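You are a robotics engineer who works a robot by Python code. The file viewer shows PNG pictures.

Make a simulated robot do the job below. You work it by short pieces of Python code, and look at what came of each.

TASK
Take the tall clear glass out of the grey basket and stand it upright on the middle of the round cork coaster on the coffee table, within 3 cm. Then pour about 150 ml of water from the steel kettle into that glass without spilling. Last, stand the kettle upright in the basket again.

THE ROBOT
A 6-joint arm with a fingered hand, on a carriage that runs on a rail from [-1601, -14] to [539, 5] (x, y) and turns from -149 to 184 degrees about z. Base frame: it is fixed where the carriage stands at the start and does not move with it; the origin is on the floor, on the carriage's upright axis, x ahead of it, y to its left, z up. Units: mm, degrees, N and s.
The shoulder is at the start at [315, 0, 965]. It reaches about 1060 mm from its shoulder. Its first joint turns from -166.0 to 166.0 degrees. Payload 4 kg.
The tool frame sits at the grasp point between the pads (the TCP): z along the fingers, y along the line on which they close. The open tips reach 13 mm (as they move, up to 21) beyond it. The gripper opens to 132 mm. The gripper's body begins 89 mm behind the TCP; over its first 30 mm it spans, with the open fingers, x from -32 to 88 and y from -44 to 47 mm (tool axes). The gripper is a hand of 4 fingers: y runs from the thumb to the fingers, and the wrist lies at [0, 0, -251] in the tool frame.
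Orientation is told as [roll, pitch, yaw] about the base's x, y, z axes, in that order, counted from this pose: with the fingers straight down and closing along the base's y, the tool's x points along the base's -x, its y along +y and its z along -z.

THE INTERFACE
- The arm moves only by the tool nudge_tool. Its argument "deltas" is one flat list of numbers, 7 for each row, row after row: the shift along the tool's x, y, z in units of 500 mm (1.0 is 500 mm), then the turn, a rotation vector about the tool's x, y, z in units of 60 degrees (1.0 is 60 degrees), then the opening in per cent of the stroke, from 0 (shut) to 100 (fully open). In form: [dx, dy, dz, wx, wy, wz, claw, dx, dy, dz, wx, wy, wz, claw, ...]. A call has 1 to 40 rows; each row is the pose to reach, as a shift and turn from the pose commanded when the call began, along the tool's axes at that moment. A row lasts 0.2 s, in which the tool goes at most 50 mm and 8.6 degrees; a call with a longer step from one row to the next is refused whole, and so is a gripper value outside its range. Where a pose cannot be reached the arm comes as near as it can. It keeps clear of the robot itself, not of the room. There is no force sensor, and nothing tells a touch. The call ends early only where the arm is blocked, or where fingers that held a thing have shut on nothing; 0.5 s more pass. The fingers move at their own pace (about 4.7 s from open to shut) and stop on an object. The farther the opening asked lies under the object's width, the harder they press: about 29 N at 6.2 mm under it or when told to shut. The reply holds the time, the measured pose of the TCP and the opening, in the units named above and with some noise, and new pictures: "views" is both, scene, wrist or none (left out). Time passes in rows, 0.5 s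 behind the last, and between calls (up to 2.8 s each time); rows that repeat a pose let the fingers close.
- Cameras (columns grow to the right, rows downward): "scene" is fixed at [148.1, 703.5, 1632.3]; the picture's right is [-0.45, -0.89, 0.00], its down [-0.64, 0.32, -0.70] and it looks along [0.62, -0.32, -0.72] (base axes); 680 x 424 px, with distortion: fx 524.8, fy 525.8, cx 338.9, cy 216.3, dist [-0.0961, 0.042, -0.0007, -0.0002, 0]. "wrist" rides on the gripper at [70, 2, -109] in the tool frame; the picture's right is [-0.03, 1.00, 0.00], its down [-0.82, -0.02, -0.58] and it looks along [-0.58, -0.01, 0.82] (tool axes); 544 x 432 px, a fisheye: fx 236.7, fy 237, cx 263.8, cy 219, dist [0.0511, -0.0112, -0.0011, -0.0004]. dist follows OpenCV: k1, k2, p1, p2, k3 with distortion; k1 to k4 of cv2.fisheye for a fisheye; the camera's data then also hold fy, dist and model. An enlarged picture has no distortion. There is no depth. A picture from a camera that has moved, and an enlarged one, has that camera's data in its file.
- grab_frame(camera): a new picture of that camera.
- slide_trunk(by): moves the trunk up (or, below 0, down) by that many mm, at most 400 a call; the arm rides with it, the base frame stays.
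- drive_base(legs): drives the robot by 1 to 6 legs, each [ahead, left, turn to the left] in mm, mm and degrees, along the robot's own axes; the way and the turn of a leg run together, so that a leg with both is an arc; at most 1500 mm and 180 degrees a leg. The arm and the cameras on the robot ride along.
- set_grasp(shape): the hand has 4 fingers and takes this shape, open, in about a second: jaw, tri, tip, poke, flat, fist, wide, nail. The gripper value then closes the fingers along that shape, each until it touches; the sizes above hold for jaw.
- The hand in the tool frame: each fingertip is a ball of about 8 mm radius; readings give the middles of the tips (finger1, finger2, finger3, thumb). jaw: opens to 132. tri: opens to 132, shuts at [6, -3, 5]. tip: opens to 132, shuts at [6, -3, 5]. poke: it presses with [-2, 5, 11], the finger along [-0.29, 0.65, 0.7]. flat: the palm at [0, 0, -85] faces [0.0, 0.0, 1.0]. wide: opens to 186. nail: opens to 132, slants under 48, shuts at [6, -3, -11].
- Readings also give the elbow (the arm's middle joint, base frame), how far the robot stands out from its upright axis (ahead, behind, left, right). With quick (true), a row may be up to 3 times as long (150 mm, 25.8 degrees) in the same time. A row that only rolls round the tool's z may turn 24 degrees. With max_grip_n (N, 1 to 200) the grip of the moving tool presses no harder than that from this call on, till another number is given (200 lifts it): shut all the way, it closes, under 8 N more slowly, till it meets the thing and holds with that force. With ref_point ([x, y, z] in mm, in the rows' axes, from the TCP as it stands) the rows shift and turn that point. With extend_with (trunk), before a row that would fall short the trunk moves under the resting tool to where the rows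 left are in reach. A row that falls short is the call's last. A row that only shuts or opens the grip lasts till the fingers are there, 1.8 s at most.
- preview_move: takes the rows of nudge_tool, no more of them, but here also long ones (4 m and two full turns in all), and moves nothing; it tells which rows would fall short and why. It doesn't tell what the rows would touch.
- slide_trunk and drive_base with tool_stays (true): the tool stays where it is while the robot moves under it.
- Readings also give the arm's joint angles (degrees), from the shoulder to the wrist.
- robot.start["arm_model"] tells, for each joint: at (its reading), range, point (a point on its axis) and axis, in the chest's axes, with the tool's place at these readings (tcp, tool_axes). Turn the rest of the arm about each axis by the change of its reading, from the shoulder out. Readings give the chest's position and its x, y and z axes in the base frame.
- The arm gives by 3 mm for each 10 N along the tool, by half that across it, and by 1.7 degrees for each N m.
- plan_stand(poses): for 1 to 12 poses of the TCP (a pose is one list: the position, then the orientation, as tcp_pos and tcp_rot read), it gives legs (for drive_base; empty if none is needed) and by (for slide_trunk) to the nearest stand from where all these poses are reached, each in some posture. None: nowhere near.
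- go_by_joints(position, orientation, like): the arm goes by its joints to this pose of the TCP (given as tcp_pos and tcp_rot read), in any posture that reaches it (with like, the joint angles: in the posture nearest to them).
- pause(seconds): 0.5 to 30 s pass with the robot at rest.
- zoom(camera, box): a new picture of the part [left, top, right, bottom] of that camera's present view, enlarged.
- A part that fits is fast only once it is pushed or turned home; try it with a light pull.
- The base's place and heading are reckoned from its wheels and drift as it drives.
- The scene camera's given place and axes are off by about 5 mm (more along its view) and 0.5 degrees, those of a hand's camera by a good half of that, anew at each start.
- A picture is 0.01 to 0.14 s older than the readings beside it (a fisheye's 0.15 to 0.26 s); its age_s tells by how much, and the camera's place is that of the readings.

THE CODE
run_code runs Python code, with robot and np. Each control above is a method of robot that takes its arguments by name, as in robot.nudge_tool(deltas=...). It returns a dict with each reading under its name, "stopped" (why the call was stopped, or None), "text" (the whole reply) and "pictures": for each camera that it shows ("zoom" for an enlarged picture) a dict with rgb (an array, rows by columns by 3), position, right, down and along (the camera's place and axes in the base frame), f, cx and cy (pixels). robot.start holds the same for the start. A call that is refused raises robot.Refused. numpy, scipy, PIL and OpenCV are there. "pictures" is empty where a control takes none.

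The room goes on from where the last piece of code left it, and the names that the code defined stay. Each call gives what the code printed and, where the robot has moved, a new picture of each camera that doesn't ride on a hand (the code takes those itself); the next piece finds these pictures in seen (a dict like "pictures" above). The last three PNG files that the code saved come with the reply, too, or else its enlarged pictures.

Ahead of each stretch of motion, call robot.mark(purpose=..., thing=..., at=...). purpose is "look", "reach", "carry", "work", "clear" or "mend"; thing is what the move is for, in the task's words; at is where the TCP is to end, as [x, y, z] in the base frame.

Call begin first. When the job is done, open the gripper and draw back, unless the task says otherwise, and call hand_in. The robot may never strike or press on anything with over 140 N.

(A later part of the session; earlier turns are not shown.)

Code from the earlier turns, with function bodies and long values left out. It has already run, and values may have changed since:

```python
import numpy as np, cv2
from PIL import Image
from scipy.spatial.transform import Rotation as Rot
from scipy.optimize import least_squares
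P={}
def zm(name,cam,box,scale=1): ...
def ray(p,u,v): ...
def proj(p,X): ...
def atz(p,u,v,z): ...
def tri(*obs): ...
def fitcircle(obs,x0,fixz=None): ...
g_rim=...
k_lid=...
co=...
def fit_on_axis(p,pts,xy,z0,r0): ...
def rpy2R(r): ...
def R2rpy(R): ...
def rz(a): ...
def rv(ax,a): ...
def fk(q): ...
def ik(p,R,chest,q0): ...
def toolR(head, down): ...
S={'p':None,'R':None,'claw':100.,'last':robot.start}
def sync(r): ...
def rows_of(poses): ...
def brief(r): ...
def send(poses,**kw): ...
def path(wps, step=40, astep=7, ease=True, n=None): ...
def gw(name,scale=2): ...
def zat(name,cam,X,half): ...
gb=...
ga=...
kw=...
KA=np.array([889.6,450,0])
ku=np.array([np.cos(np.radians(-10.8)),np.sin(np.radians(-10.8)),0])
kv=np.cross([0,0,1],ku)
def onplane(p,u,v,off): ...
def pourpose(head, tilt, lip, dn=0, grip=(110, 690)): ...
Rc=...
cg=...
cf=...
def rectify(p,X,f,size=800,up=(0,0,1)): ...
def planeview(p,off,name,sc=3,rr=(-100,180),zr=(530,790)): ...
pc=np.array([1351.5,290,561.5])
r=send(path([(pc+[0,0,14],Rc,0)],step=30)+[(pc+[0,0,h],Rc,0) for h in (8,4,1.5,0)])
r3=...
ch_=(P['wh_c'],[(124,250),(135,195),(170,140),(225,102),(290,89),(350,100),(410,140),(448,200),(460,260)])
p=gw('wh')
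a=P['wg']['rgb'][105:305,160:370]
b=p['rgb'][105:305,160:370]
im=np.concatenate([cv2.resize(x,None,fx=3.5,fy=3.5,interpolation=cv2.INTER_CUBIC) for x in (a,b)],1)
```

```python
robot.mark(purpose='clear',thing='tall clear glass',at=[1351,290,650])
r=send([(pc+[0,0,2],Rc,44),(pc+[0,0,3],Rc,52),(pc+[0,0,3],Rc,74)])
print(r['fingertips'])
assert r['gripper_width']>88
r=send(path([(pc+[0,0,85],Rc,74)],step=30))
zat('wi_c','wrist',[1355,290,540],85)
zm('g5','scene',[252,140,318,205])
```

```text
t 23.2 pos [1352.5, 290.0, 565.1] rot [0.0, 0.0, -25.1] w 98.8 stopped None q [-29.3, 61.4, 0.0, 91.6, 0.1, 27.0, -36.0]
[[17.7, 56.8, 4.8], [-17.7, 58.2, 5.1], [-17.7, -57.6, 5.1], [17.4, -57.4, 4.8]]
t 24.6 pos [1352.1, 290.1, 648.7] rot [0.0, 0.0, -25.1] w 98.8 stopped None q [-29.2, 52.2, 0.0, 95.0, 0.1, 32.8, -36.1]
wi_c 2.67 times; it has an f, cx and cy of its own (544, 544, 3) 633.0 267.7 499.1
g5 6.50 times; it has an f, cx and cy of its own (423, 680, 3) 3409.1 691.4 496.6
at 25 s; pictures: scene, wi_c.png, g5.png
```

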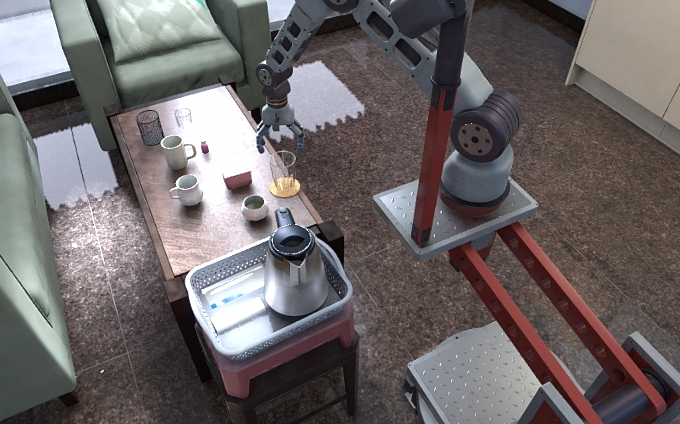

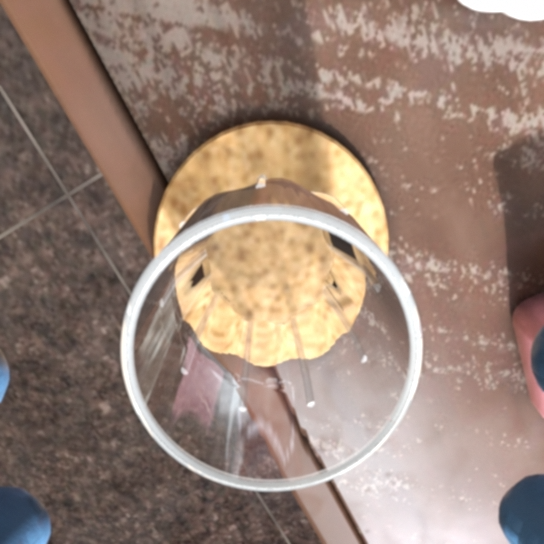

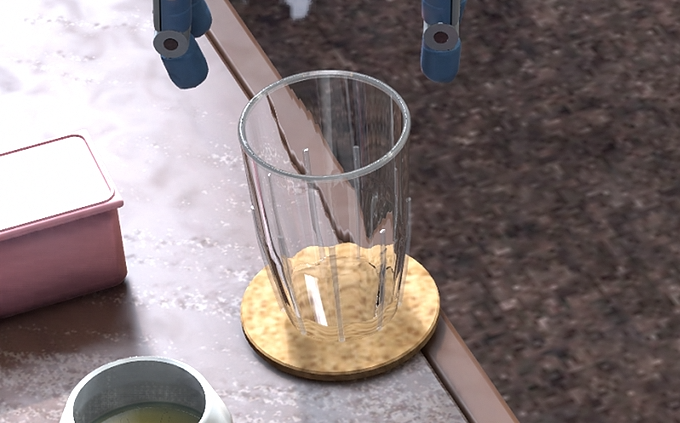

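```python
ri=(P['wi_c'],[(127,350),(138,298),(172,250),(220,221),(272,213),(330,224),(382,260),(411,310),(415,355),(400,410),(355,460),(275,485),(205,470),(150,420)])
r5=(P['g5'],[(241,128),(248,104),(275,83),(325,73),(370,80),(398,98),(408,122),(400,147),(372,168),(325,179),(280,172),(251,152)])
c5=(P['g5'],[(242,310),(255,275),(250,335),(280,362),(340,374),(395,363),(430,336),(439,308),(430,277)])
ci=(P['wi_c'],[(155,235),(163,195),(190,155),(230,130),(270,123),(315,131),(355,157),(380,197),(388,240)])
print('rim both',fitcircle([ri,r5],[1355,289,588,40]))
for zz in (584,587,590): print(zz,'wrist',fitcircle([ri],[1355,289,588,40],zz)[0],fitcircle([ci],[1355,289,588,50],zz-116)[0],'scene',fitcircle([r5],[1355,289,588,40],zz)[0],fitcircle([c5],[1355,289,588,50],zz-116)[0])
KH=169.2
Rk=toolR(KH,30)
def kp(u,z,v=0): return KA+u*ku+v*kv+np.array([0,0,z])
robot.mark(purpose='reach',thing='steel kettle',at=[float(x) for x in kp(127,690)])
S['p']=S['p']+np.array([0.7,0,1.4])
ps=path([(kp(270,745),Rk,62)])
print(robot.preview_move(deltas=rows_of(ps))['text'])
r=send(ps)
gw('wj');zat('wj_h','wrist',kp(110,680),70)
```

```text
rim both (array([1352.6,  290.4,  594.6,   38.9]), np.float64(2.8550191373142537))
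584 wrist [1356.6  289.   586.6   41.1] [1356.3  289.7  588.    51. ] scene [1365.1  283.7  588.    40.2] [1362.9  285.1  588.    49.9]
587 wrist [1355.4  289.6  588.    40.4] [1355.6  290.  -917.9   50.5] scene [1361.6  284.9  588.    40.1] [1359.8  286.2  588.    49.8]
590 wrist [1354.2  290.2  588.    39.7] [1354.9  290.3  587.6   49.9] scene [1358.1  286.1  588.    40. ] [1356.6  287.3  588.    49.7]
every row is in reach
fingertips at the last pose, as now bent (base frame): [[1153.0, 459.0, 757.0], [1170.0, 455.0, 726.0], [1149.0, 343.0, 726.0], [1131.0, 347.0, 757.0]]
t 27.5 pos [1155.5, 399.3, 743.8] rot [0.1, 59.9, -10.7] w 81.7 stopped None q [-33.8, 59.8, 0.0, 82.8, 37.2, 88.7, -65.0]
wj_h 2.94 times; it has an f, cx and cy of its own (544, 544, 3) 696.0 279.0 665.3
at 28 s; pictures: scene, wj.png, wj_h.png
```

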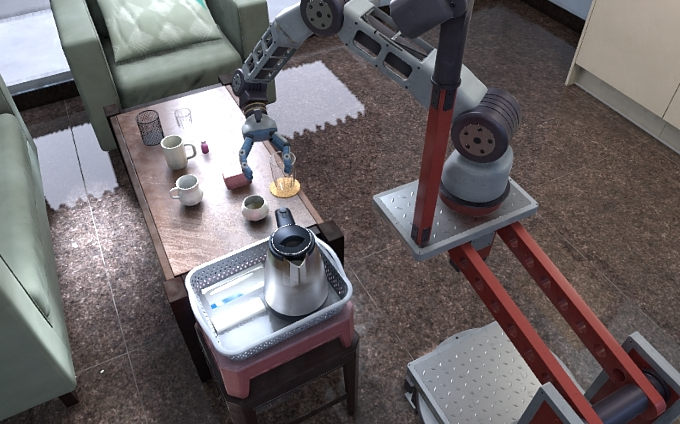

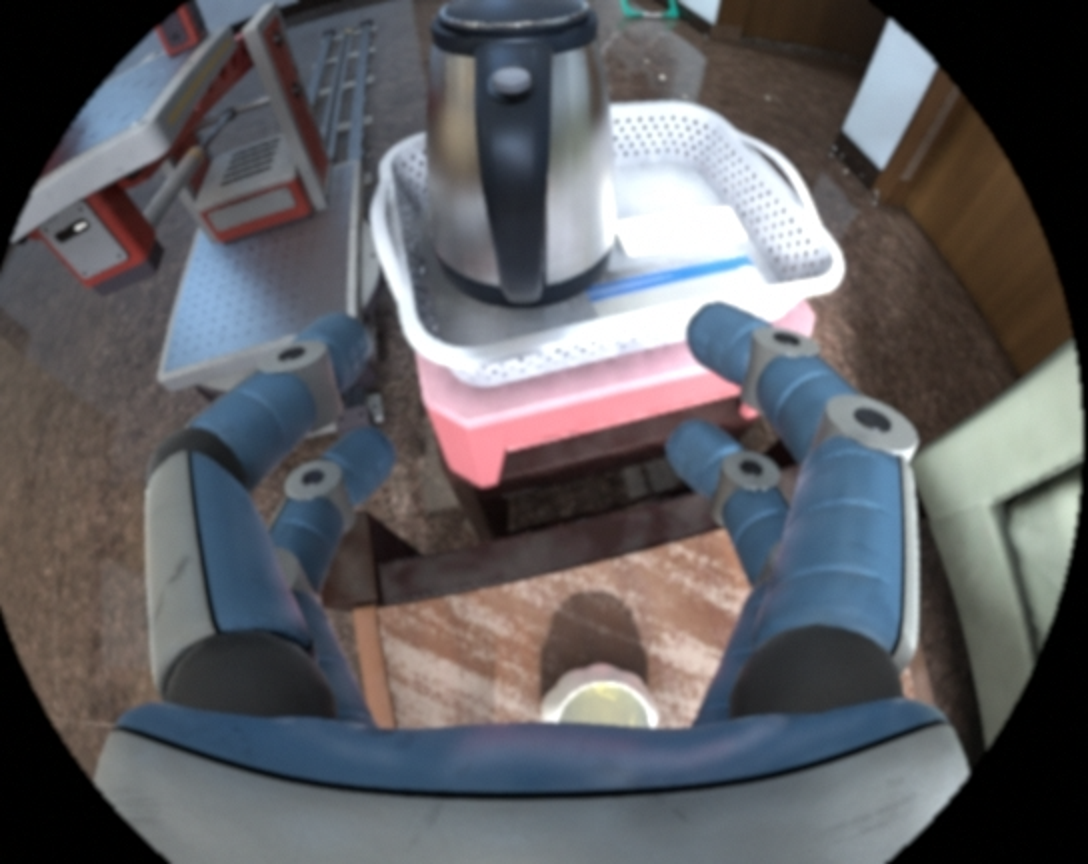

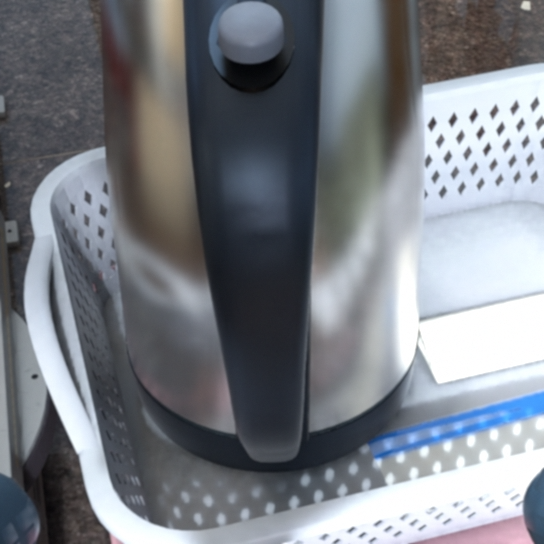

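```python
def kc(X): X=np.array(X)-KA; return np.array([X@ku,X@kv,X[2]])
def onu(p,u,v,uu):
    o,d=ray(p,u,v);t=(uu-(o-KA)@ku)/(d@ku);return kc(o+t*d)
p=P['wj_h']
print('knob',kc(tri((P['wb_h'],343,502),(p,251,30))[0]),tri((P['wb_h'],343,502),(p,251,30))[1],kc(atz(p,251,30,755.5)))
for (a,b,v,uu) in [(188,320,100,110),(194,317,180,125),(203,314,250,128),(213,311,310,127),(226,308,380,120),(238,304,440,100)]:
    print(v,onu(p,a,v,uu),onu(p,b,v,uu))
kb=(p,[(130,362),(150,395),(190,422),(230,433),(315,432),(360,415),(395,388),(416,352)])
print('kettle ring',fitcircle([kb],[889,450,577,80],577))
zm('wj_t','wrist',[205,0,315,100])
im=P['wj_h']['rgb'].astype(float)/255
Image.fromarray((im**0.55*255).astype(np.uint8)).resize((1088,1088),Image.BICUBIC).save('wj_hb.png')
im=P['wb_h']['rgb'].astype(float)/255
Image.fromarray((im**0.5*255).astype(np.uint8)).resize((1088,1088),Image.BICUBIC).save('wb_hb.png')
```

```text
knob [101.   -1.9 758.1] [3.6, 3.6] [ 88.6  -4.9 755.5]
100 [110.  -22.3 749.7] [110.   13.7 748.7]
180 [125.  -21.7 737.8] [125.   12.7 736.8]
250 [128.  -21.3 719.5] [128.   12.2 718.5]
310 [127.  -20.6 698.1] [127.   11.7 697.1]
380 [120.  -19.7 662.3] [120.   11.6 661.3]
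440 [100.  -19.4 608.4] [100.   11.2 607.3]
kettle ring (array([ 875.1,  448.9, -577.7,   83.9]), np.float64(0.48179696738923067))
wj_t 3.11 times; it has an f, cx and cy of its own (544, 544, 3) 735.1 288.8 941.8
at 28 s; pictures: wj_t.png, wj_hb.png, wb_hb.png
```

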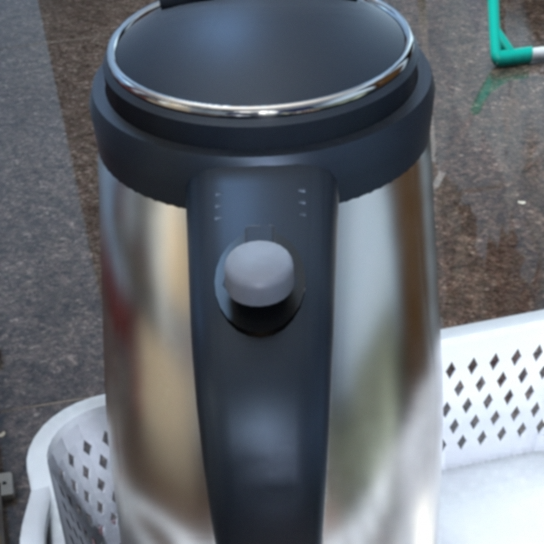

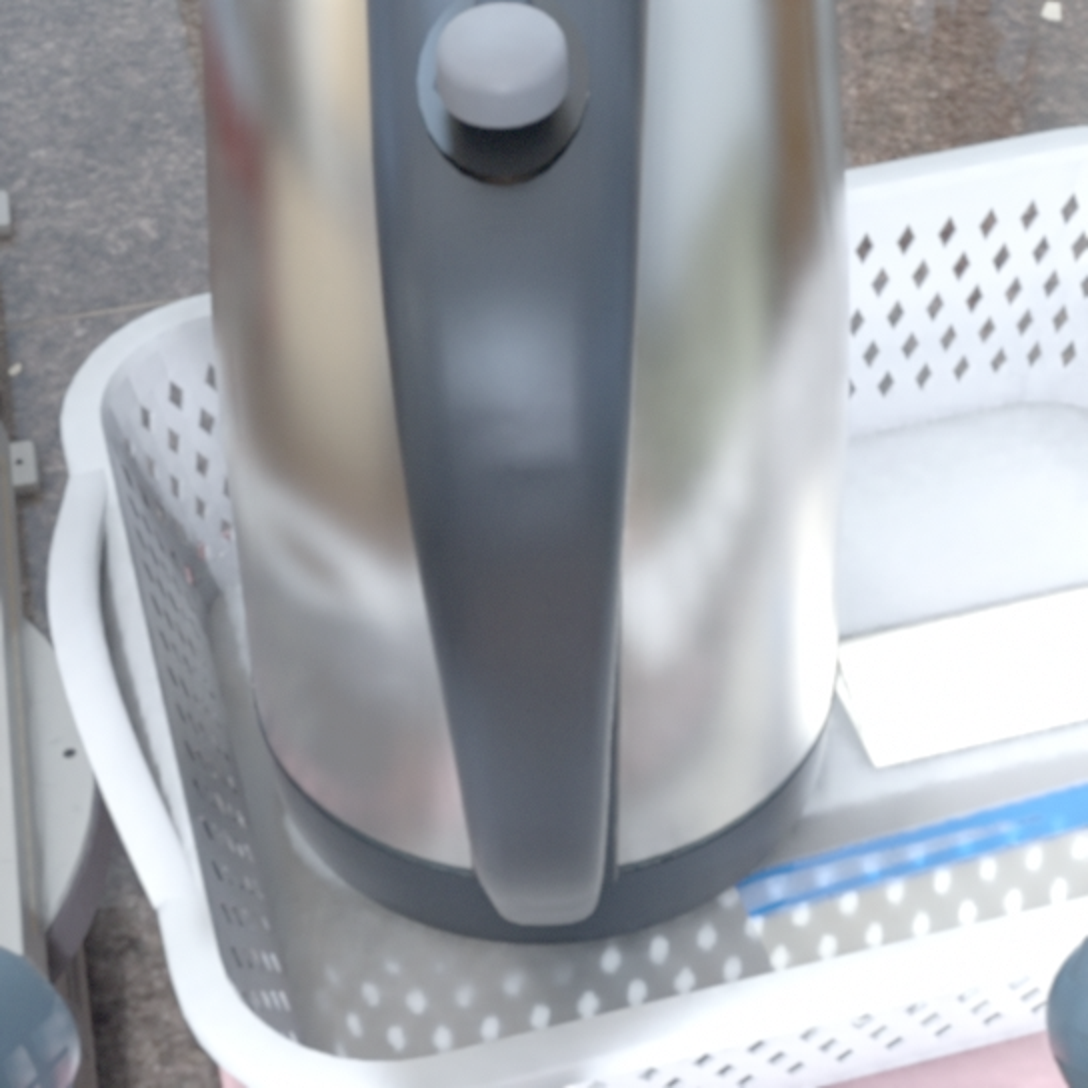

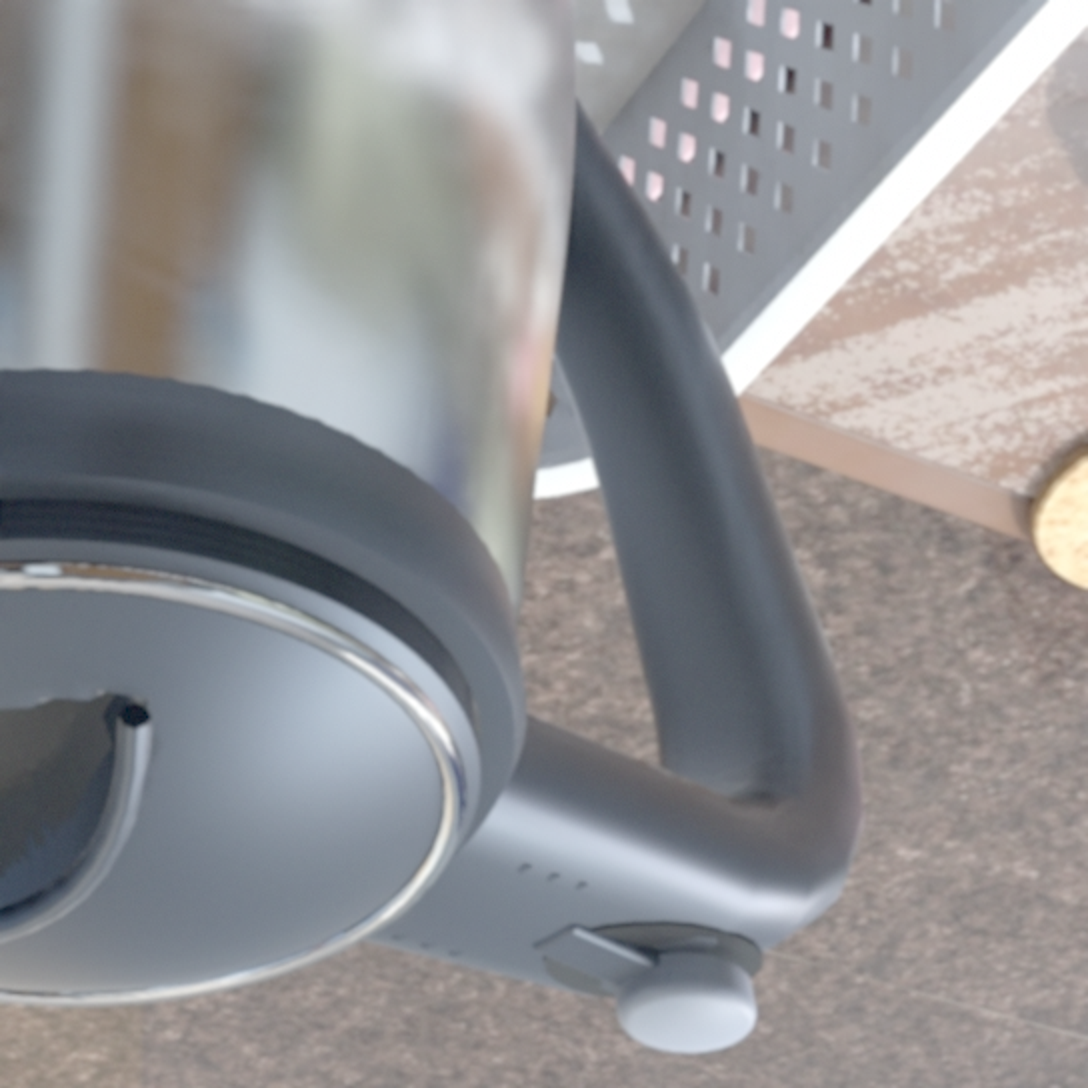

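```python
r=send(path([(kp(185,715,-4.3),Rk,50)],step=30))
gw('wk');zat('wk_h','wrist',kp(115,690),85);zm('wk_t','wrist',[185,0,335,130])
```

```text
t 29.2 pos [1071.6, 410.1, 713.0] rot [0.0, 59.9, -10.8] w 63.4 stopped None q [-39.3, 57.8, 0.0, 95.3, 42.3, 78.7, -69.5]
wk_h 2.63 times; it has an f, cx and cy of its own (544, 544, 3) 622.0 253.5 524.2
wk_t 2.50 times; it has an f, cx and cy of its own (544, 544, 3) 591.7 286.6 775.6
at 29 s; pictures: scene, wk.png, wk_h.png, wk_t.png
```

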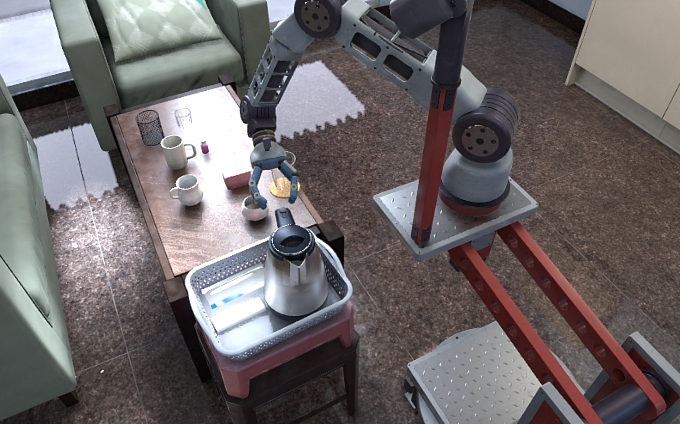

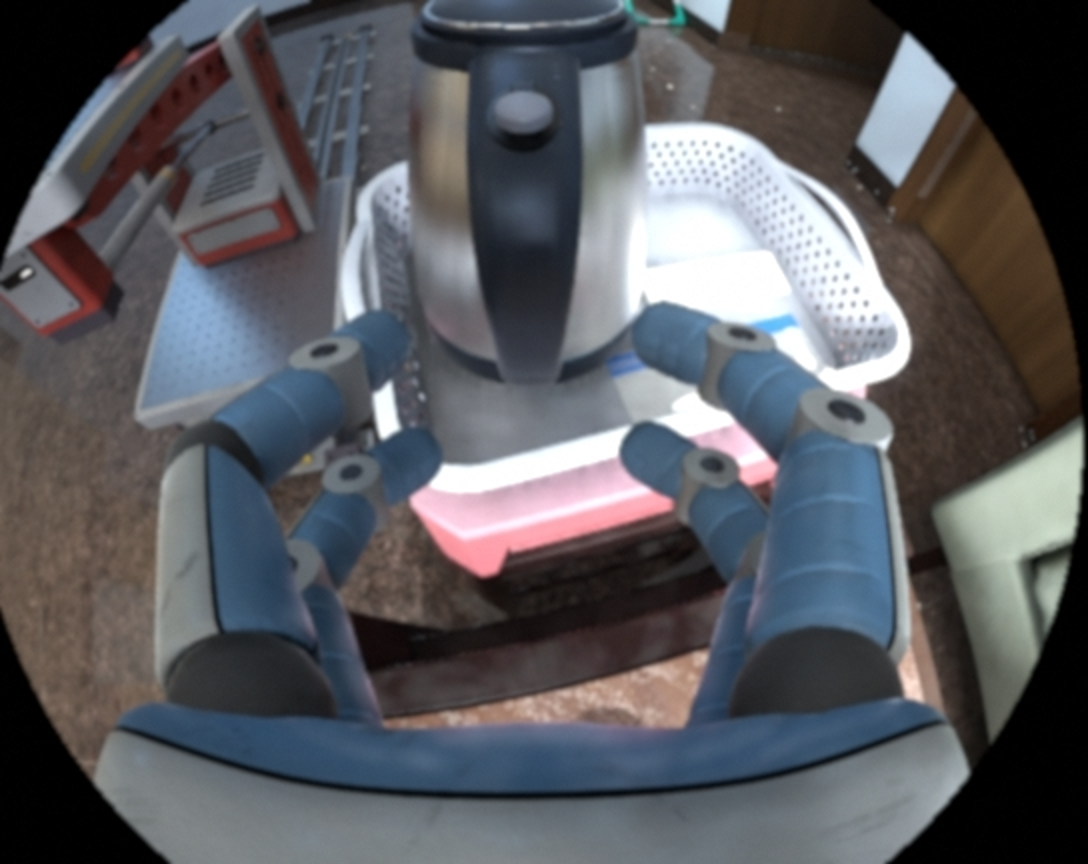

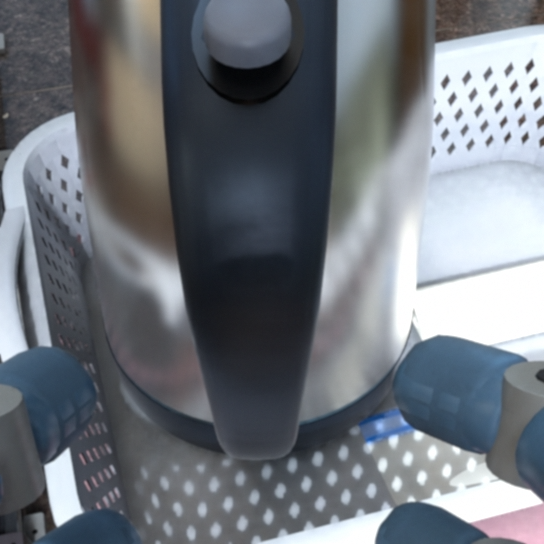

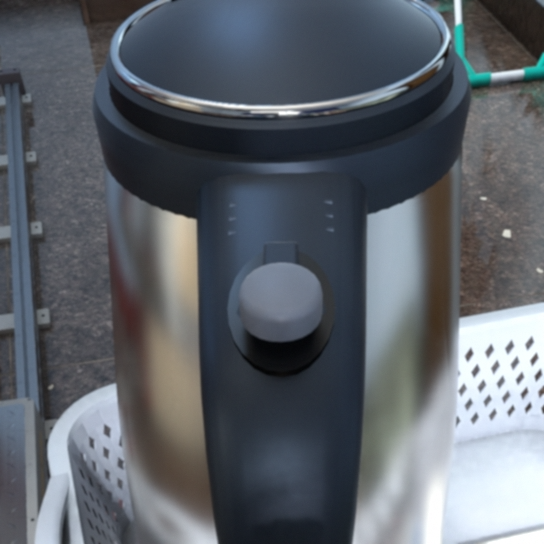

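```python
circ={'lid':[('wz3',k_lid[1][1]),('wa_z',k_lid[2][1]),('wb_k',kw[2][1]),('k1',k_lid[0][1]),
   ('wj_t',[(135,15),(112,48),(122,78),(170,102),(260,112),(340,100),(395,70),(411,40),(395,12)]),
   ('wk_t',[(140,12),(115,48),(130,80),(190,104),(280,112),(370,98),(430,68),(447,38),(430,10)])],
 'g0':[('g1',g_rim[0][1]),('wz3',g_rim[1][1]),('wa_g',ga[1]),('wb_g',gb[1])],
 'co':[('c1',co[0][1]),('wz1',co[1][1]),('wg_c',cg[1]),('wf',cf[1]),('wh_c',ch_[1]),('wi_c',ci[1])],
 'g1':[('wi_c',ri[1]),('g5',r5[1])]}
c0={'lid':[889,450,762,45],'g0':[838,593,666,40],'co':[1355,289,470,50],'g1':[1355,289,588,40]}
pts={'sp':[('wb_s',178,244),('wz3',314,280),('wa_z',189,60),('k1',354,235)],
 'd1':[('wj_t',302,191),('wk_t',329,201),('wb_h',262,434)],'d3':[('wj_t',302,216),('wk_t',329,231),('wb_h',290,442)],
 'e1':[('wj_t',217,195),('wk_t',231,205),('wb_h',200,469)],'e3':[('wj_t',217,219),('wk_t',231,233),('wb_h',228,477)],
 'knob':[('wj_t',259,272),('wk_t',281,302),('wb_h',343,500),('wa_z',282,420),('c1',311,333)],
 'bowl':[('z2',415,260),('wz1',277,198)],'bot':[('z2',309,130),('wz1',255,382)],'sg':[('z2',265,72),('wz1',247,451)]}
grp=lambda n: None if n[0]!='w' else n[:2]
groups=['wz','wa','wb','wf','wg','wh','wi','wj','wk'];stop={'wz':0,'wa':1,'wb':1}
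def corr(p,n,x):
    Rc=np.stack([p['right'],p['down'],p['along']],1);pos=np.array(p['position'],float);g=grp(n)
    if g is None: pos=pos+Rc@x[9:12];Rc=Rc@Rot.from_rotvec(np.radians(x[6:9])).as_matrix()
    else:
        pos=pos+Rc@x[3:6];Rc=Rc@Rot.from_rotvec(np.radians(x[0:3])).as_matrix()
        if g in groups:
            i=18+6*groups.index(g);pos=pos+x[i:i+3];Rc=Rot.from_rotvec(np.radians(x[i+3:i+6])).as_matrix()@Rc
        st=stop.get(g,2)
        for k in ([15] if st==1 else [15,12] if st==0 else []):
            M=rz(x[k+2]);pos=M@(pos-[500,0,0])+[500+x[k],x[k+1],0];Rc=M@Rc
    q=dict(p);q.update(position=pos,right=Rc[:,0],down=Rc[:,1],along=Rc[:,2]);return q
sig=np.r_[[.3]*3,[3]*3,[.5]*3,[5,5,9],[1.5,1,.1],[5,3,.3],np.tile([1,1,1,.1,.1,.1],len(groups))];n0=len(sig)
def nd(p,uv): # directions in camera axes
    Rc=np.stack([p['right'],p['down'],p['along']],1);return np.array([np.linalg.solve(Rc,ray(p,u,v)[1]) for u,v in uv])
CD={k:[(n,nd(P[n],uv)) for n,uv in v] for k,v in circ.items()};PD={k:[(n,nd(P[n],[(u,w)])) for n,u,w in v] for k,v in pts.items()}
def res(x):
    out=[x[:n0]/sig];i=n0;C={}
    def cam(n):
        if n not in C: q=corr(P[n],n,x);C[n]=(q['position'],np.stack([q['right'],q['down'],q['along']],1))
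        return C[n]
    for k in CD:
        c=x[i:i+4];i+=4
        for n,d in CD[k]:
            o,Rc=cam(n);D=d@Rc.T;X=o+D*((c[2]-o[2])/D[:,2])[:,None];out.append((np.hypot(X[:,0]-c[0],X[:,1]-c[1])-c[3])/(2 if n in('wf','wz1','wz3') else .8))
    for k in PD:
        X=x[i:i+3];i+=3
        for n,d in PD[k]:
            o,Rc=cam(n);D=Rc@d[0];out.append(np.cross(D,X-o)/(1.5 if k in('bowl','bot','sg') else .5))
    return np.concatenate(out)
x0=np.r_[np.zeros(n0),np.concatenate([c0[k] for k in circ]),np.concatenate([tri(*[(P[n],u,v) for n,u,v in pts[k]])[0] for k in pts])]
sol=least_squares(res,x0);XB=sol.x
np.set_printoptions(precision=2)
print(sol.cost,XB[:18]);print(XB[18:n0].reshape(-1,6));i=n0
for k in circ: print(k,XB[i:i+4],kc(XB[i:i+3]));i+=4
for k in pts: print(k,XB[i:i+3],kc(XB[i:i+3]));i+=3
```

```text
51.140633645259896 [-0.26  0.05  0.04 -1.48  3.15  1.96 -0.08  0.09 -0.33 -1.83 -2.74 -4.58
 -0.14  0.21  0.01 -0.87 -1.65  0.07]
[[-0.06  0.21  0.18  0.01  0.07  0.  ]
 [-0.02 -0.93 -0.12 -0.08  0.   -0.03]
 [ 0.04  0.54 -0.37  0.08  0.02  0.05]
 [-0.27 -0.27 -0.15  0.    0.03 -0.02]
 [ 1.05  1.08  0.23  0.05 -0.06  0.02]
 [-0.98 -0.78  0.3  -0.03  0.03 -0.01]
 [ 0.19  0.13  0.14 -0.   -0.01  0.  ]
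 [ 0.25  0.25 -1.52 -0.01 -0.17 -0.03]
 [-0.28 -0.28  1.19  0.    0.03  0.  ]]
lid [889.68 445.32 763.96  44.86] [  0.96  -4.58 763.96]
g0 [838.02 588.94 668.46  39.73] [-76.7  126.81 668.46]
co [1359.26  287.07  471.21   50.06] [491.87 -72.04 471.21]
g1 [1358.23  287.01  589.9    39.98] [490.87 -72.29 589.9 ]
sp [813.69 460.9  756.13] [-76.61  -3.52 756.13]
d1 [953.47 444.03 754.46] [ 63.86   6.11 754.46]
d3 [963.48 441.82 753.15] [ 74.11   5.81 753.15]
e1 [949.34 421.18 754.34] [ 64.08 -17.11 754.34]
e3 [959.18 419.38 753.3 ] [ 74.09 -17.04 753.3 ]
knob [991.97 425.02 754.81] [105.23  -5.35 754.81]
bowl [1286.57  417.48  520.26] [396.04  42.45 520.26]
bot [1660.2   466.73  520.14] [753.82 160.83 520.14]
sg [1848.97  489.45  526.01] [934.99 218.52 526.01]
at 29 s; pictures: none, as the robot has not moved
```

```python
def CP(n): return corr(P[n],n,XB)
KA=np.array([889.7,445.3,0]);KH=168.6
ku=np.array([np.cos(np.radians(KH-180)),np.sin(np.radians(KH-180)),0]);kv=np.cross([0,0,1],ku)
def sil(p,uv,off): return np.array([onplane(p,u,v,off) for u,v in uv])
p=CP('wb_h')
print('outer',sil(p,[(289,52),(320,100),(345,145),(360,183),(385,250),(410,320),(429,385),(424,438)],11))
print('inner',sil(p,[(278,180),(300,245),(318,320),(332,383)],-11))
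print('under',sil(p,[(263,358),(332,384),(380,402)],14))
planeview(CP('wf'),0,'pv1',sc=5,rr=(40,180),zr=(570,790))
# fingertips overlay
p=CP('wk');im=cv2.resize(p['rgb'],None,fx=3,fy=3,interpolation=cv2.INTER_CUBIC)
Rt=rpy2R(r['tcp_rot']);pt=np.array(P['wk']['position'])-Rt@np.array([70,2,-109])+XB[n0-6:n0-3]
for t in r['fingertips']:
    X=pt+Rt@np.array(t);q=proj(p,X)[0];rad=8/np.linalg.norm(X-p['position'])*237*3
    cv2.circle(im,(int(q[0]*3+1),int(q[1]*3+1)),int(rad),(255,0,0),1)
Image.fromarray(im[350:850,400:1200]).save('ft.png')
```

```text
outer [[102.97 593.69]
 [116.62 610.88]
 [126.24 627.77]
 [130.11 643.35]
 [135.52 669.07]
 [139.96 693.48]
 [141.36 714.77]
 [131.82 733.88]]
inner [[111.1  638.16]
 [117.61 663.15]
 [120.47 690.68]
 [122.06 711.56]]
under [[ 63.08 736.13]
 [ 89.83 733.74]
 [109.97 731.92]]
at 29 s; pictures: pv1.png, ft.png
```

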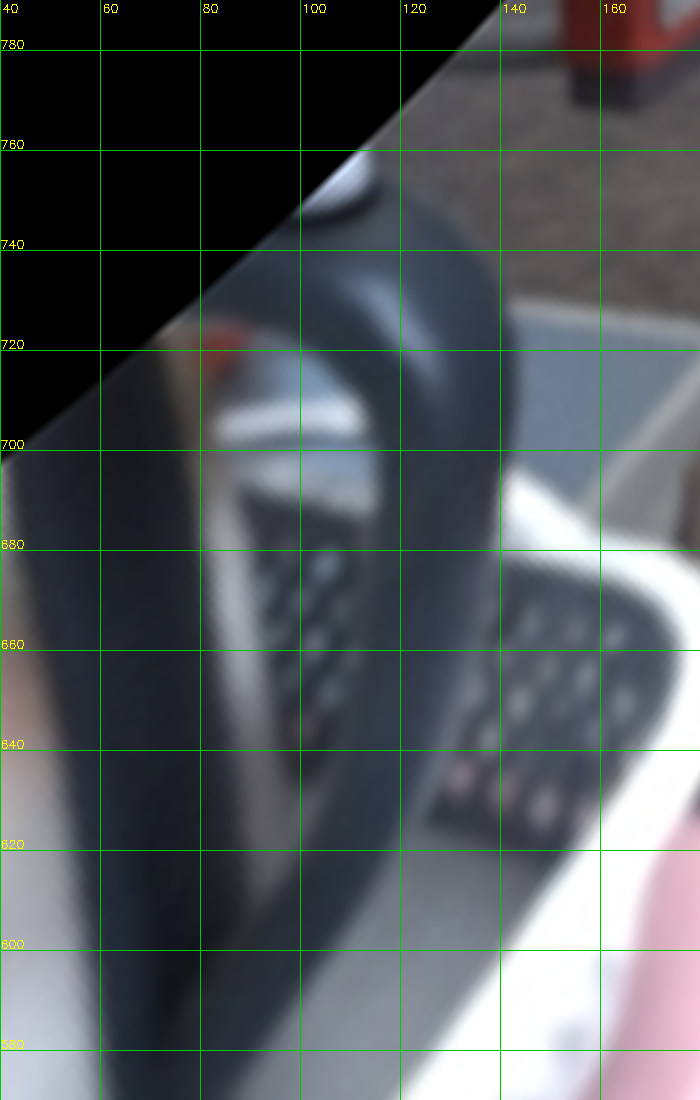

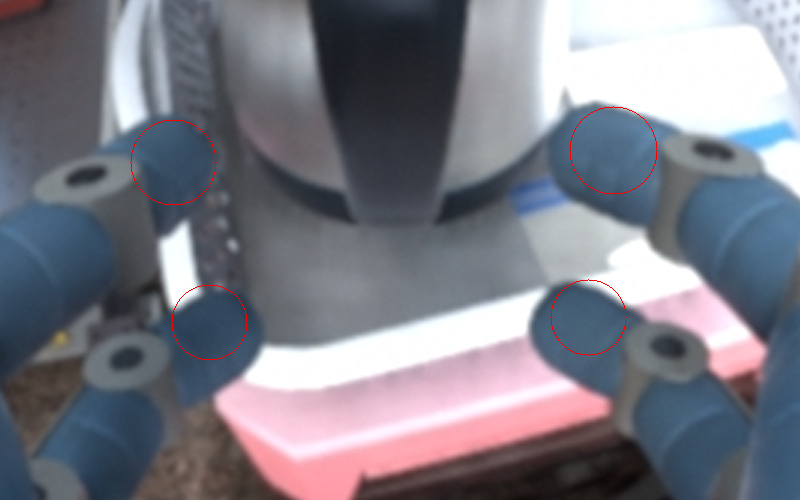

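```python
Rk=toolR(KH,30)
pk=kp(130,700)
robot.mark(purpose='reach',thing='steel kettle',at=[float(x) for x in pk])
S['p']=S['p']+np.array([0.5,-0.7,-1.0])
zm('k2','scene',[240,180,340,325])
r=send(path([(pk,Rk,45)],step=20))
gw('wl')
r=send([(pk,Rk,0)]*3,max_grip_n=200);print(r['fingertips'],kc(r['tcp_pos']))
gw('wm');zat('wm_h','wrist',kp(128,695),90)
```

```text
k2 2.91 times; it has an f, cx and cy of its own (423, 680, 3) 1525.3 483.0 105.5
t 30.5 pos [1017.4, 422.1, 699.1] rot [0.0, 59.9, -11.3] w 58.9 stopped None q [-43.5, 57.1, 0.0, 101.8, 47.3, 73.3, -72.2]
t 32.8 pos [1016.9, 421.2, 698.5] rot [0.4, 59.0, -10.8] w 21.3 stopped None q [-43.8, 56.7, 0.0, 102.2, 47.2, 72.4, -72.4]
[[18.4, 13.9, 4.1], [-18.1, 19.4, 3.5], [-18.4, -16.1, 4.4], [18.4, -14.3, 3.9]] [129.45   1.52 698.5 ]
wm_h 2.74 times; it has an f, cx and cy of its own (544, 544, 3) 647.7 284.4 307.9
at 33 s; pictures: scene, wl.png, wm.png, wm_h.png
```

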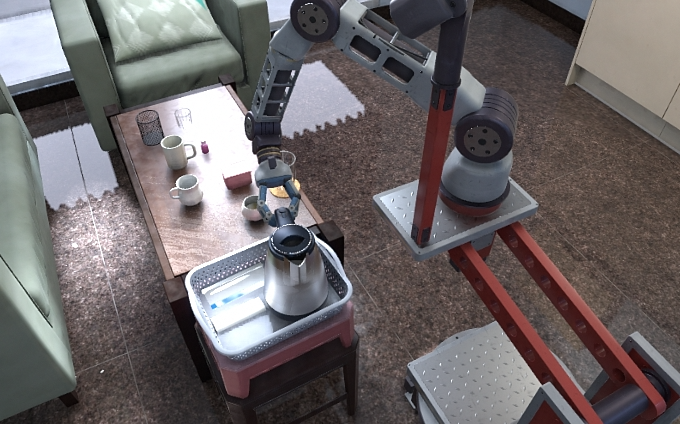

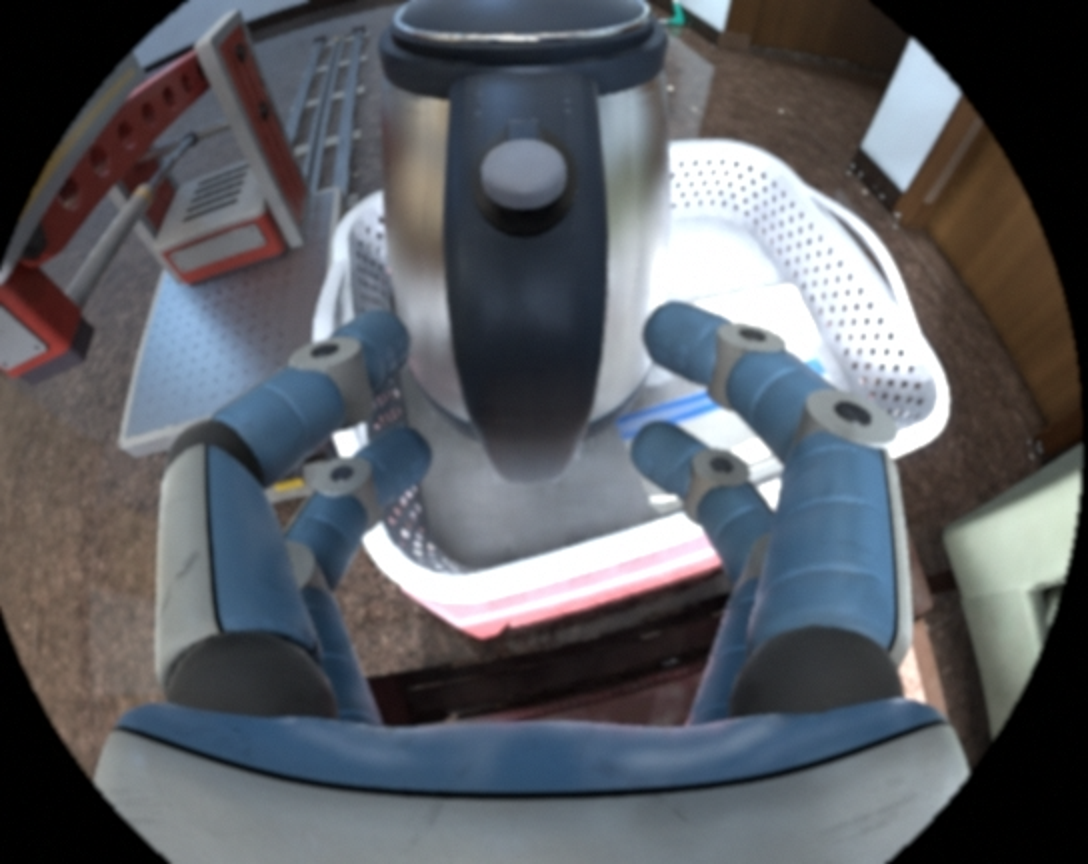

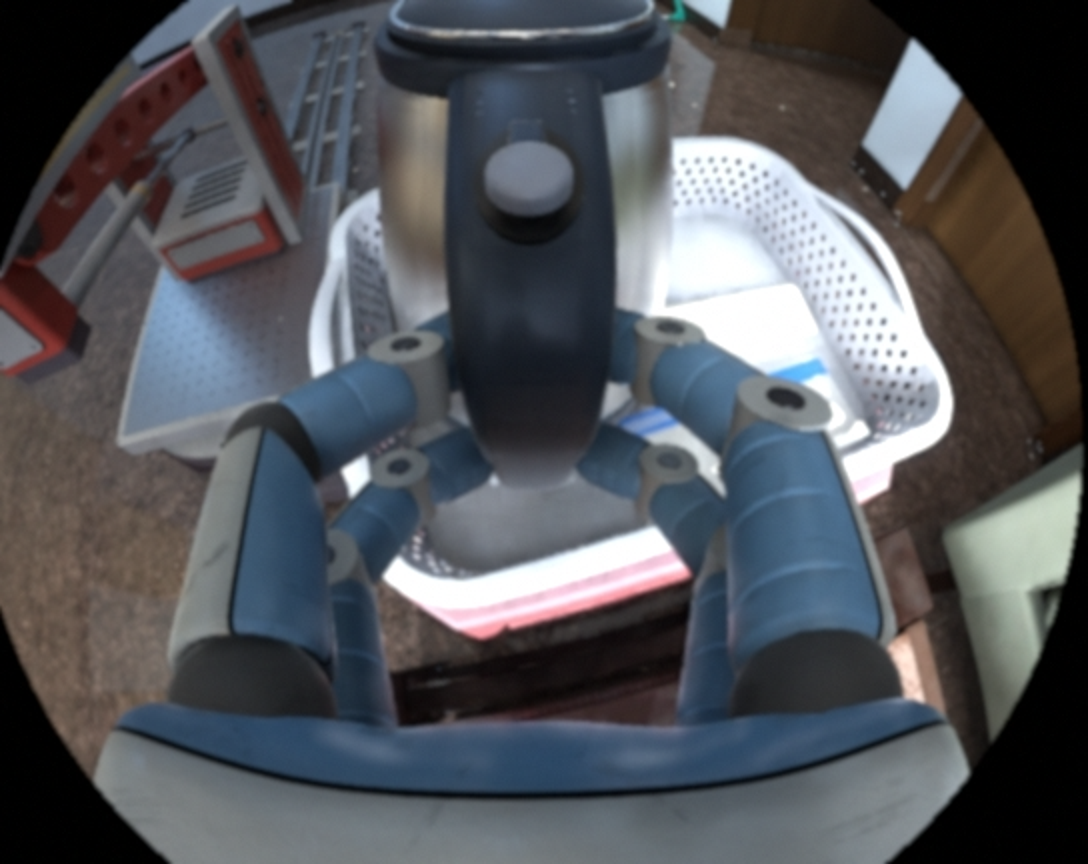

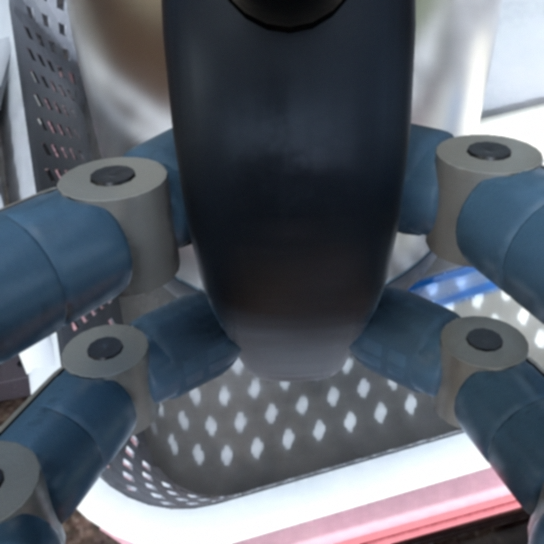

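```python
zm('wm_t','wrist',[175,0,350,150])
robot.mark(purpose='carry',thing='steel kettle',at=[1355,110,780])
r=send(path([(pk+[0,0,25],Rk,0)],step=6));print(r['fingertips'],kc(r['tcp_pos']))
gw('wn');zm('wn_t','wrist',[175,0,350,150]);zm('k3','scene',[240,180,340,325])
```

```text
wm_t 2.16 times; it has an f, cx and cy of its own (544, 544, 3) 512.3 276.4 689.0
t 34.5 pos [1017.2, 421.6, 724.8] rot [0.1, 59.4, -11.2] w 20.2 stopped None q [-43.7, 53.8, 0.0, 103.2, 46.9, 74.1, -70.7]
[[18.7, 14.5, 4.4], [-18.3, 19.9, 4.1], [-18.4, -18.3, 3.5], [19.1, -14.9, 3.9]] [129.67   1.97 724.8 ]
wn_t 2.16 times; it has an f, cx and cy of its own (544, 544, 3) 512.3 276.4 689.0
k3 2.91 times; it has an f, cx and cy of its own (423, 680, 3) 1525.3 483.0 105.5
at 35 s; pictures: scene, wn.png, wn_t.png, k3.png
```

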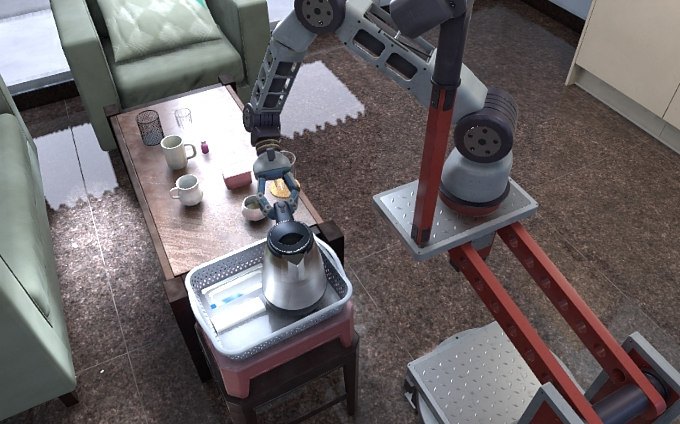

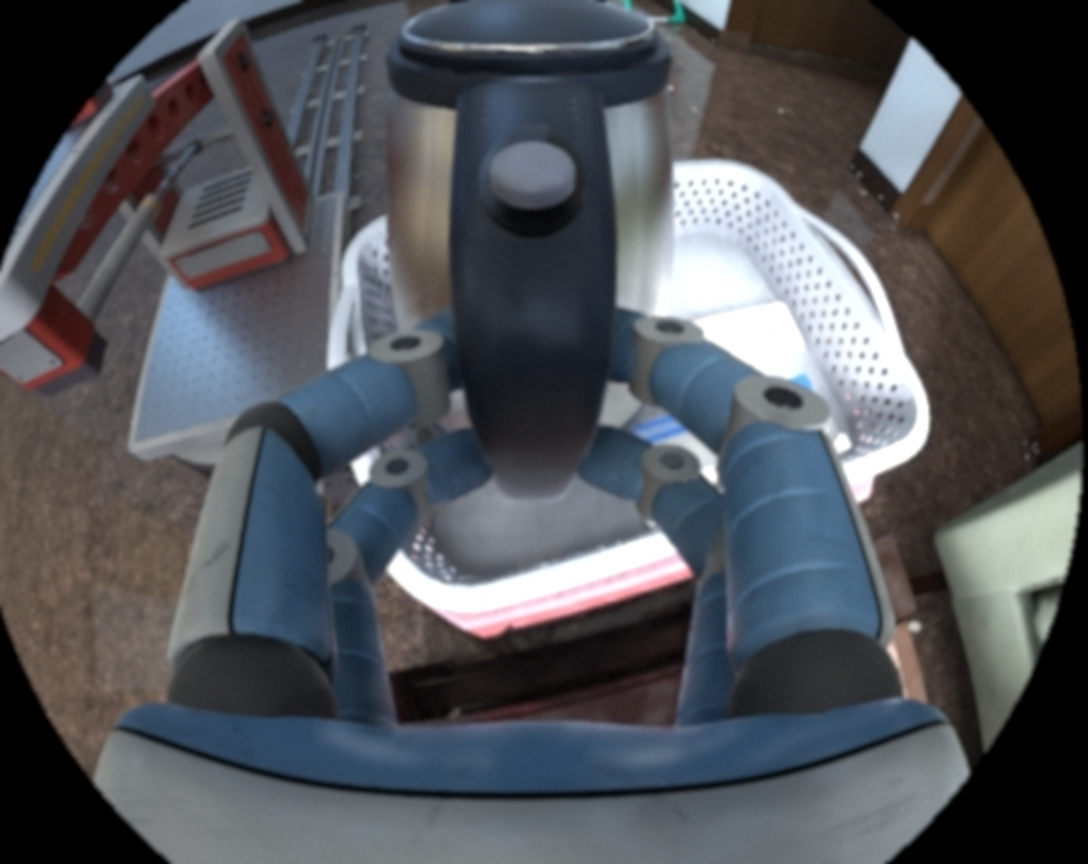

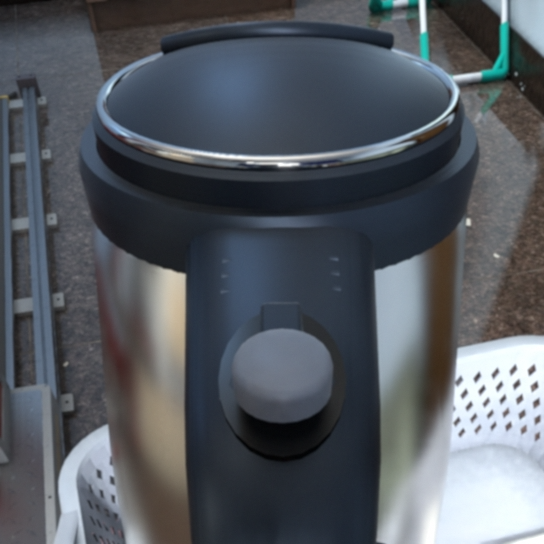

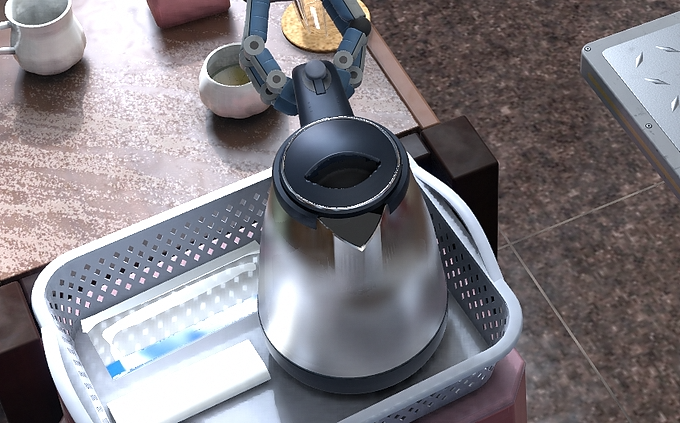

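```python
i=n0+4*len(circ);KM={}
for k in pts: KM[k]=kc(XB[i:i+3]);i+=3
print({k:v for k,v in KM.items() if k in('sp','d1','d3','e1','e3','knob')})
ring=fit_on_axis(CP('k1'),[(241,320),(255,358),(290,384),(340,392),(400,376),(435,348),(449,312)],KA[:2],575,80);print(ring)
print(fit_on_axis(CP('wj_h'),kb[1],KA[:2],575,80))
print(fit_on_axis(CP('wj_h'),[(150,418),(190,452),(240,469),(300,468),(350,450),(392,418)],KA[:2],555,80))
KC={'lid':(763.96,44.86),'ring':tuple(ring[0])}
RK0=np.stack([ku,kv,[0,0,1]],1);piv=np.array([130,0,700.])
def kpose(pobs,cobs,pguess,Rguess):
    # pose: world = p + R (m - piv)
    def f(x):
        R=Rot.from_rotvec(np.radians(x[3:])).as_matrix()@Rguess;p=pguess+x[:3];out=[x[:3]/10,x[3:]/20]
        for k,n,u,v in pobs:
            o,d=ray(CP(n),u,v);out.append(np.cross(d,p+R@(KM[k]-piv)-o)/.7)
        for k,n,uv in cobs:
            for u,v in uv:
                o,d=ray(CP(n),u,v);o=R.T@(o-p)+piv;d=R.T@d;X=o+d*(KC[k][0]-o[2])/d[2]
                out.append([(np.hypot(X[0],X[1])-KC[k][1])/1.2])
        return np.concatenate(out)
    s=least_squares(f,np.zeros(6));x=s.x
    R=Rot.from_rotvec(np.radians(x[3:])).as_matrix()@Rguess;p=pguess+x[:3]
    e=Rot.from_matrix(R).as_euler('ZXY',degrees=True)
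    print('kettle pivot',p,'head',round(e[0]+180,1),'roll',round(e[1],1),'tilt',round(-e[2],1),'spout',p+R@(KM['sp']-piv),'cost',round(s.cost,1))
    return p,R
pK,RK=kpose([('sp','k3',362,250),('knob','k3',316,71),('d1','wn_t',334,259),('d3','wn_t',337,288),('e1','wn_t',225,262),('e3','wn_t',224,291),('knob','wn_t',283,374)],
 [('lid','k3',[(282,165),(295,135),(340,118),(380,128),(399,160),(385,192),(340,210),(300,197)]),('ring','k3',[(260,315),(280,355),(345,377),(410,359),(446,310)]),
  ('lid','wn_t',[(135,66),(101,103),(125,137),(190,158),(280,163),(370,152),(440,122),(456,95),(425,62)])],np.array(r['tcp_pos']),RK0)
print('front foot z',(pK+RK@(np.array([-78,0,552])-piv))[2])
```

```text
{'sp': array([-77.59,   0.27, 756.13]), 'd1': array([ 62.77,  11.36, 754.46]), 'd3': array([ 73.01,  11.17, 753.15]), 'e1': array([ 63.23, -11.85, 754.34]), 'e3': array([ 73.24, -11.68, 753.3 ]), 'knob': array([104.26,   0.34, 754.81])}
(array([578.83,  80.14]), np.float64(1.080117303758782))
(array([579.04,  81.2 ]), np.float64(0.7145872778974398))
(array([553.62,  80.76]), np.float64(0.6769045661956954))
kettle pivot [1019.98  421.43  723.24] head 168.4 roll -0.5 tilt 4.0 spout [813.43 464.57 764.7 ] cost 8.3
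front foot z 561.0550817446293
at 35 s; pictures: none, as the robot has not moved
```

```python
GC=np.array([1358.3,287.0]);GZ=589.9
p=CP('g5')
def silr(p,u,v,xy):
    o,d=ray(p,u,v);t=((xy-o[:2])@d[:2])/(d[:2]@d[:2]);X=o+t*d;return np.linalg.norm(X[:2]-xy),X[2]
im=cv2.resize(P['g5']['rgb'][50:400,200:480],None,fx=3,fy=3,interpolation=cv2.INTER_CUBIC);Image.fromarray(im).save('g5b.png')
im=cv2.resize(P['g2']['rgb'][0:280,220:440],None,fx=4,fy=4,interpolation=cv2.INTER_CUBIC);Image.fromarray(im).save('g2b.png')
# platform corner
s0=P['s0'];s1=dict(s0);s1['position']=s0['position']-np.array([514.5,3,0])
print('platform corner now',tri((s0,512,369),(s1,373,195))[0]+[514.5,3,0])
# kettle capacity by tilt
g=np.mgrid[-80:80:2.,-80:80:2.,575:756:2.].reshape(3,-1).T+1
rr=np.interp(g[:,2],[575,620,680,735,756],[78,77,67,54,50]);g=g[np.hypot(g[:,0],g[:,1])<rr]
def cap(t):
    t=np.radians(t);return ((g[:,0]+77.6)*np.sin(t)+(g[:,2]-756)*np.cos(t)<0).sum()*8/1000
print([(t,round(cap(t))) for t in range(10,95,5)])
```

```text
platform corner now [927.78 217.12 767.61]
[(10, 2527), (15, 2461), (20, 2386), (25, 2299), (30, 2195), (35, 2068), (40, 1912), (45, 1709), (50, 1464), (55, 1186), (60, 920), (65, 682), (70, 473), (75, 296), (80, 152), (85, 48), (90, 0)]
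at 35 s; pictures: g5b.png, g2b.png
```

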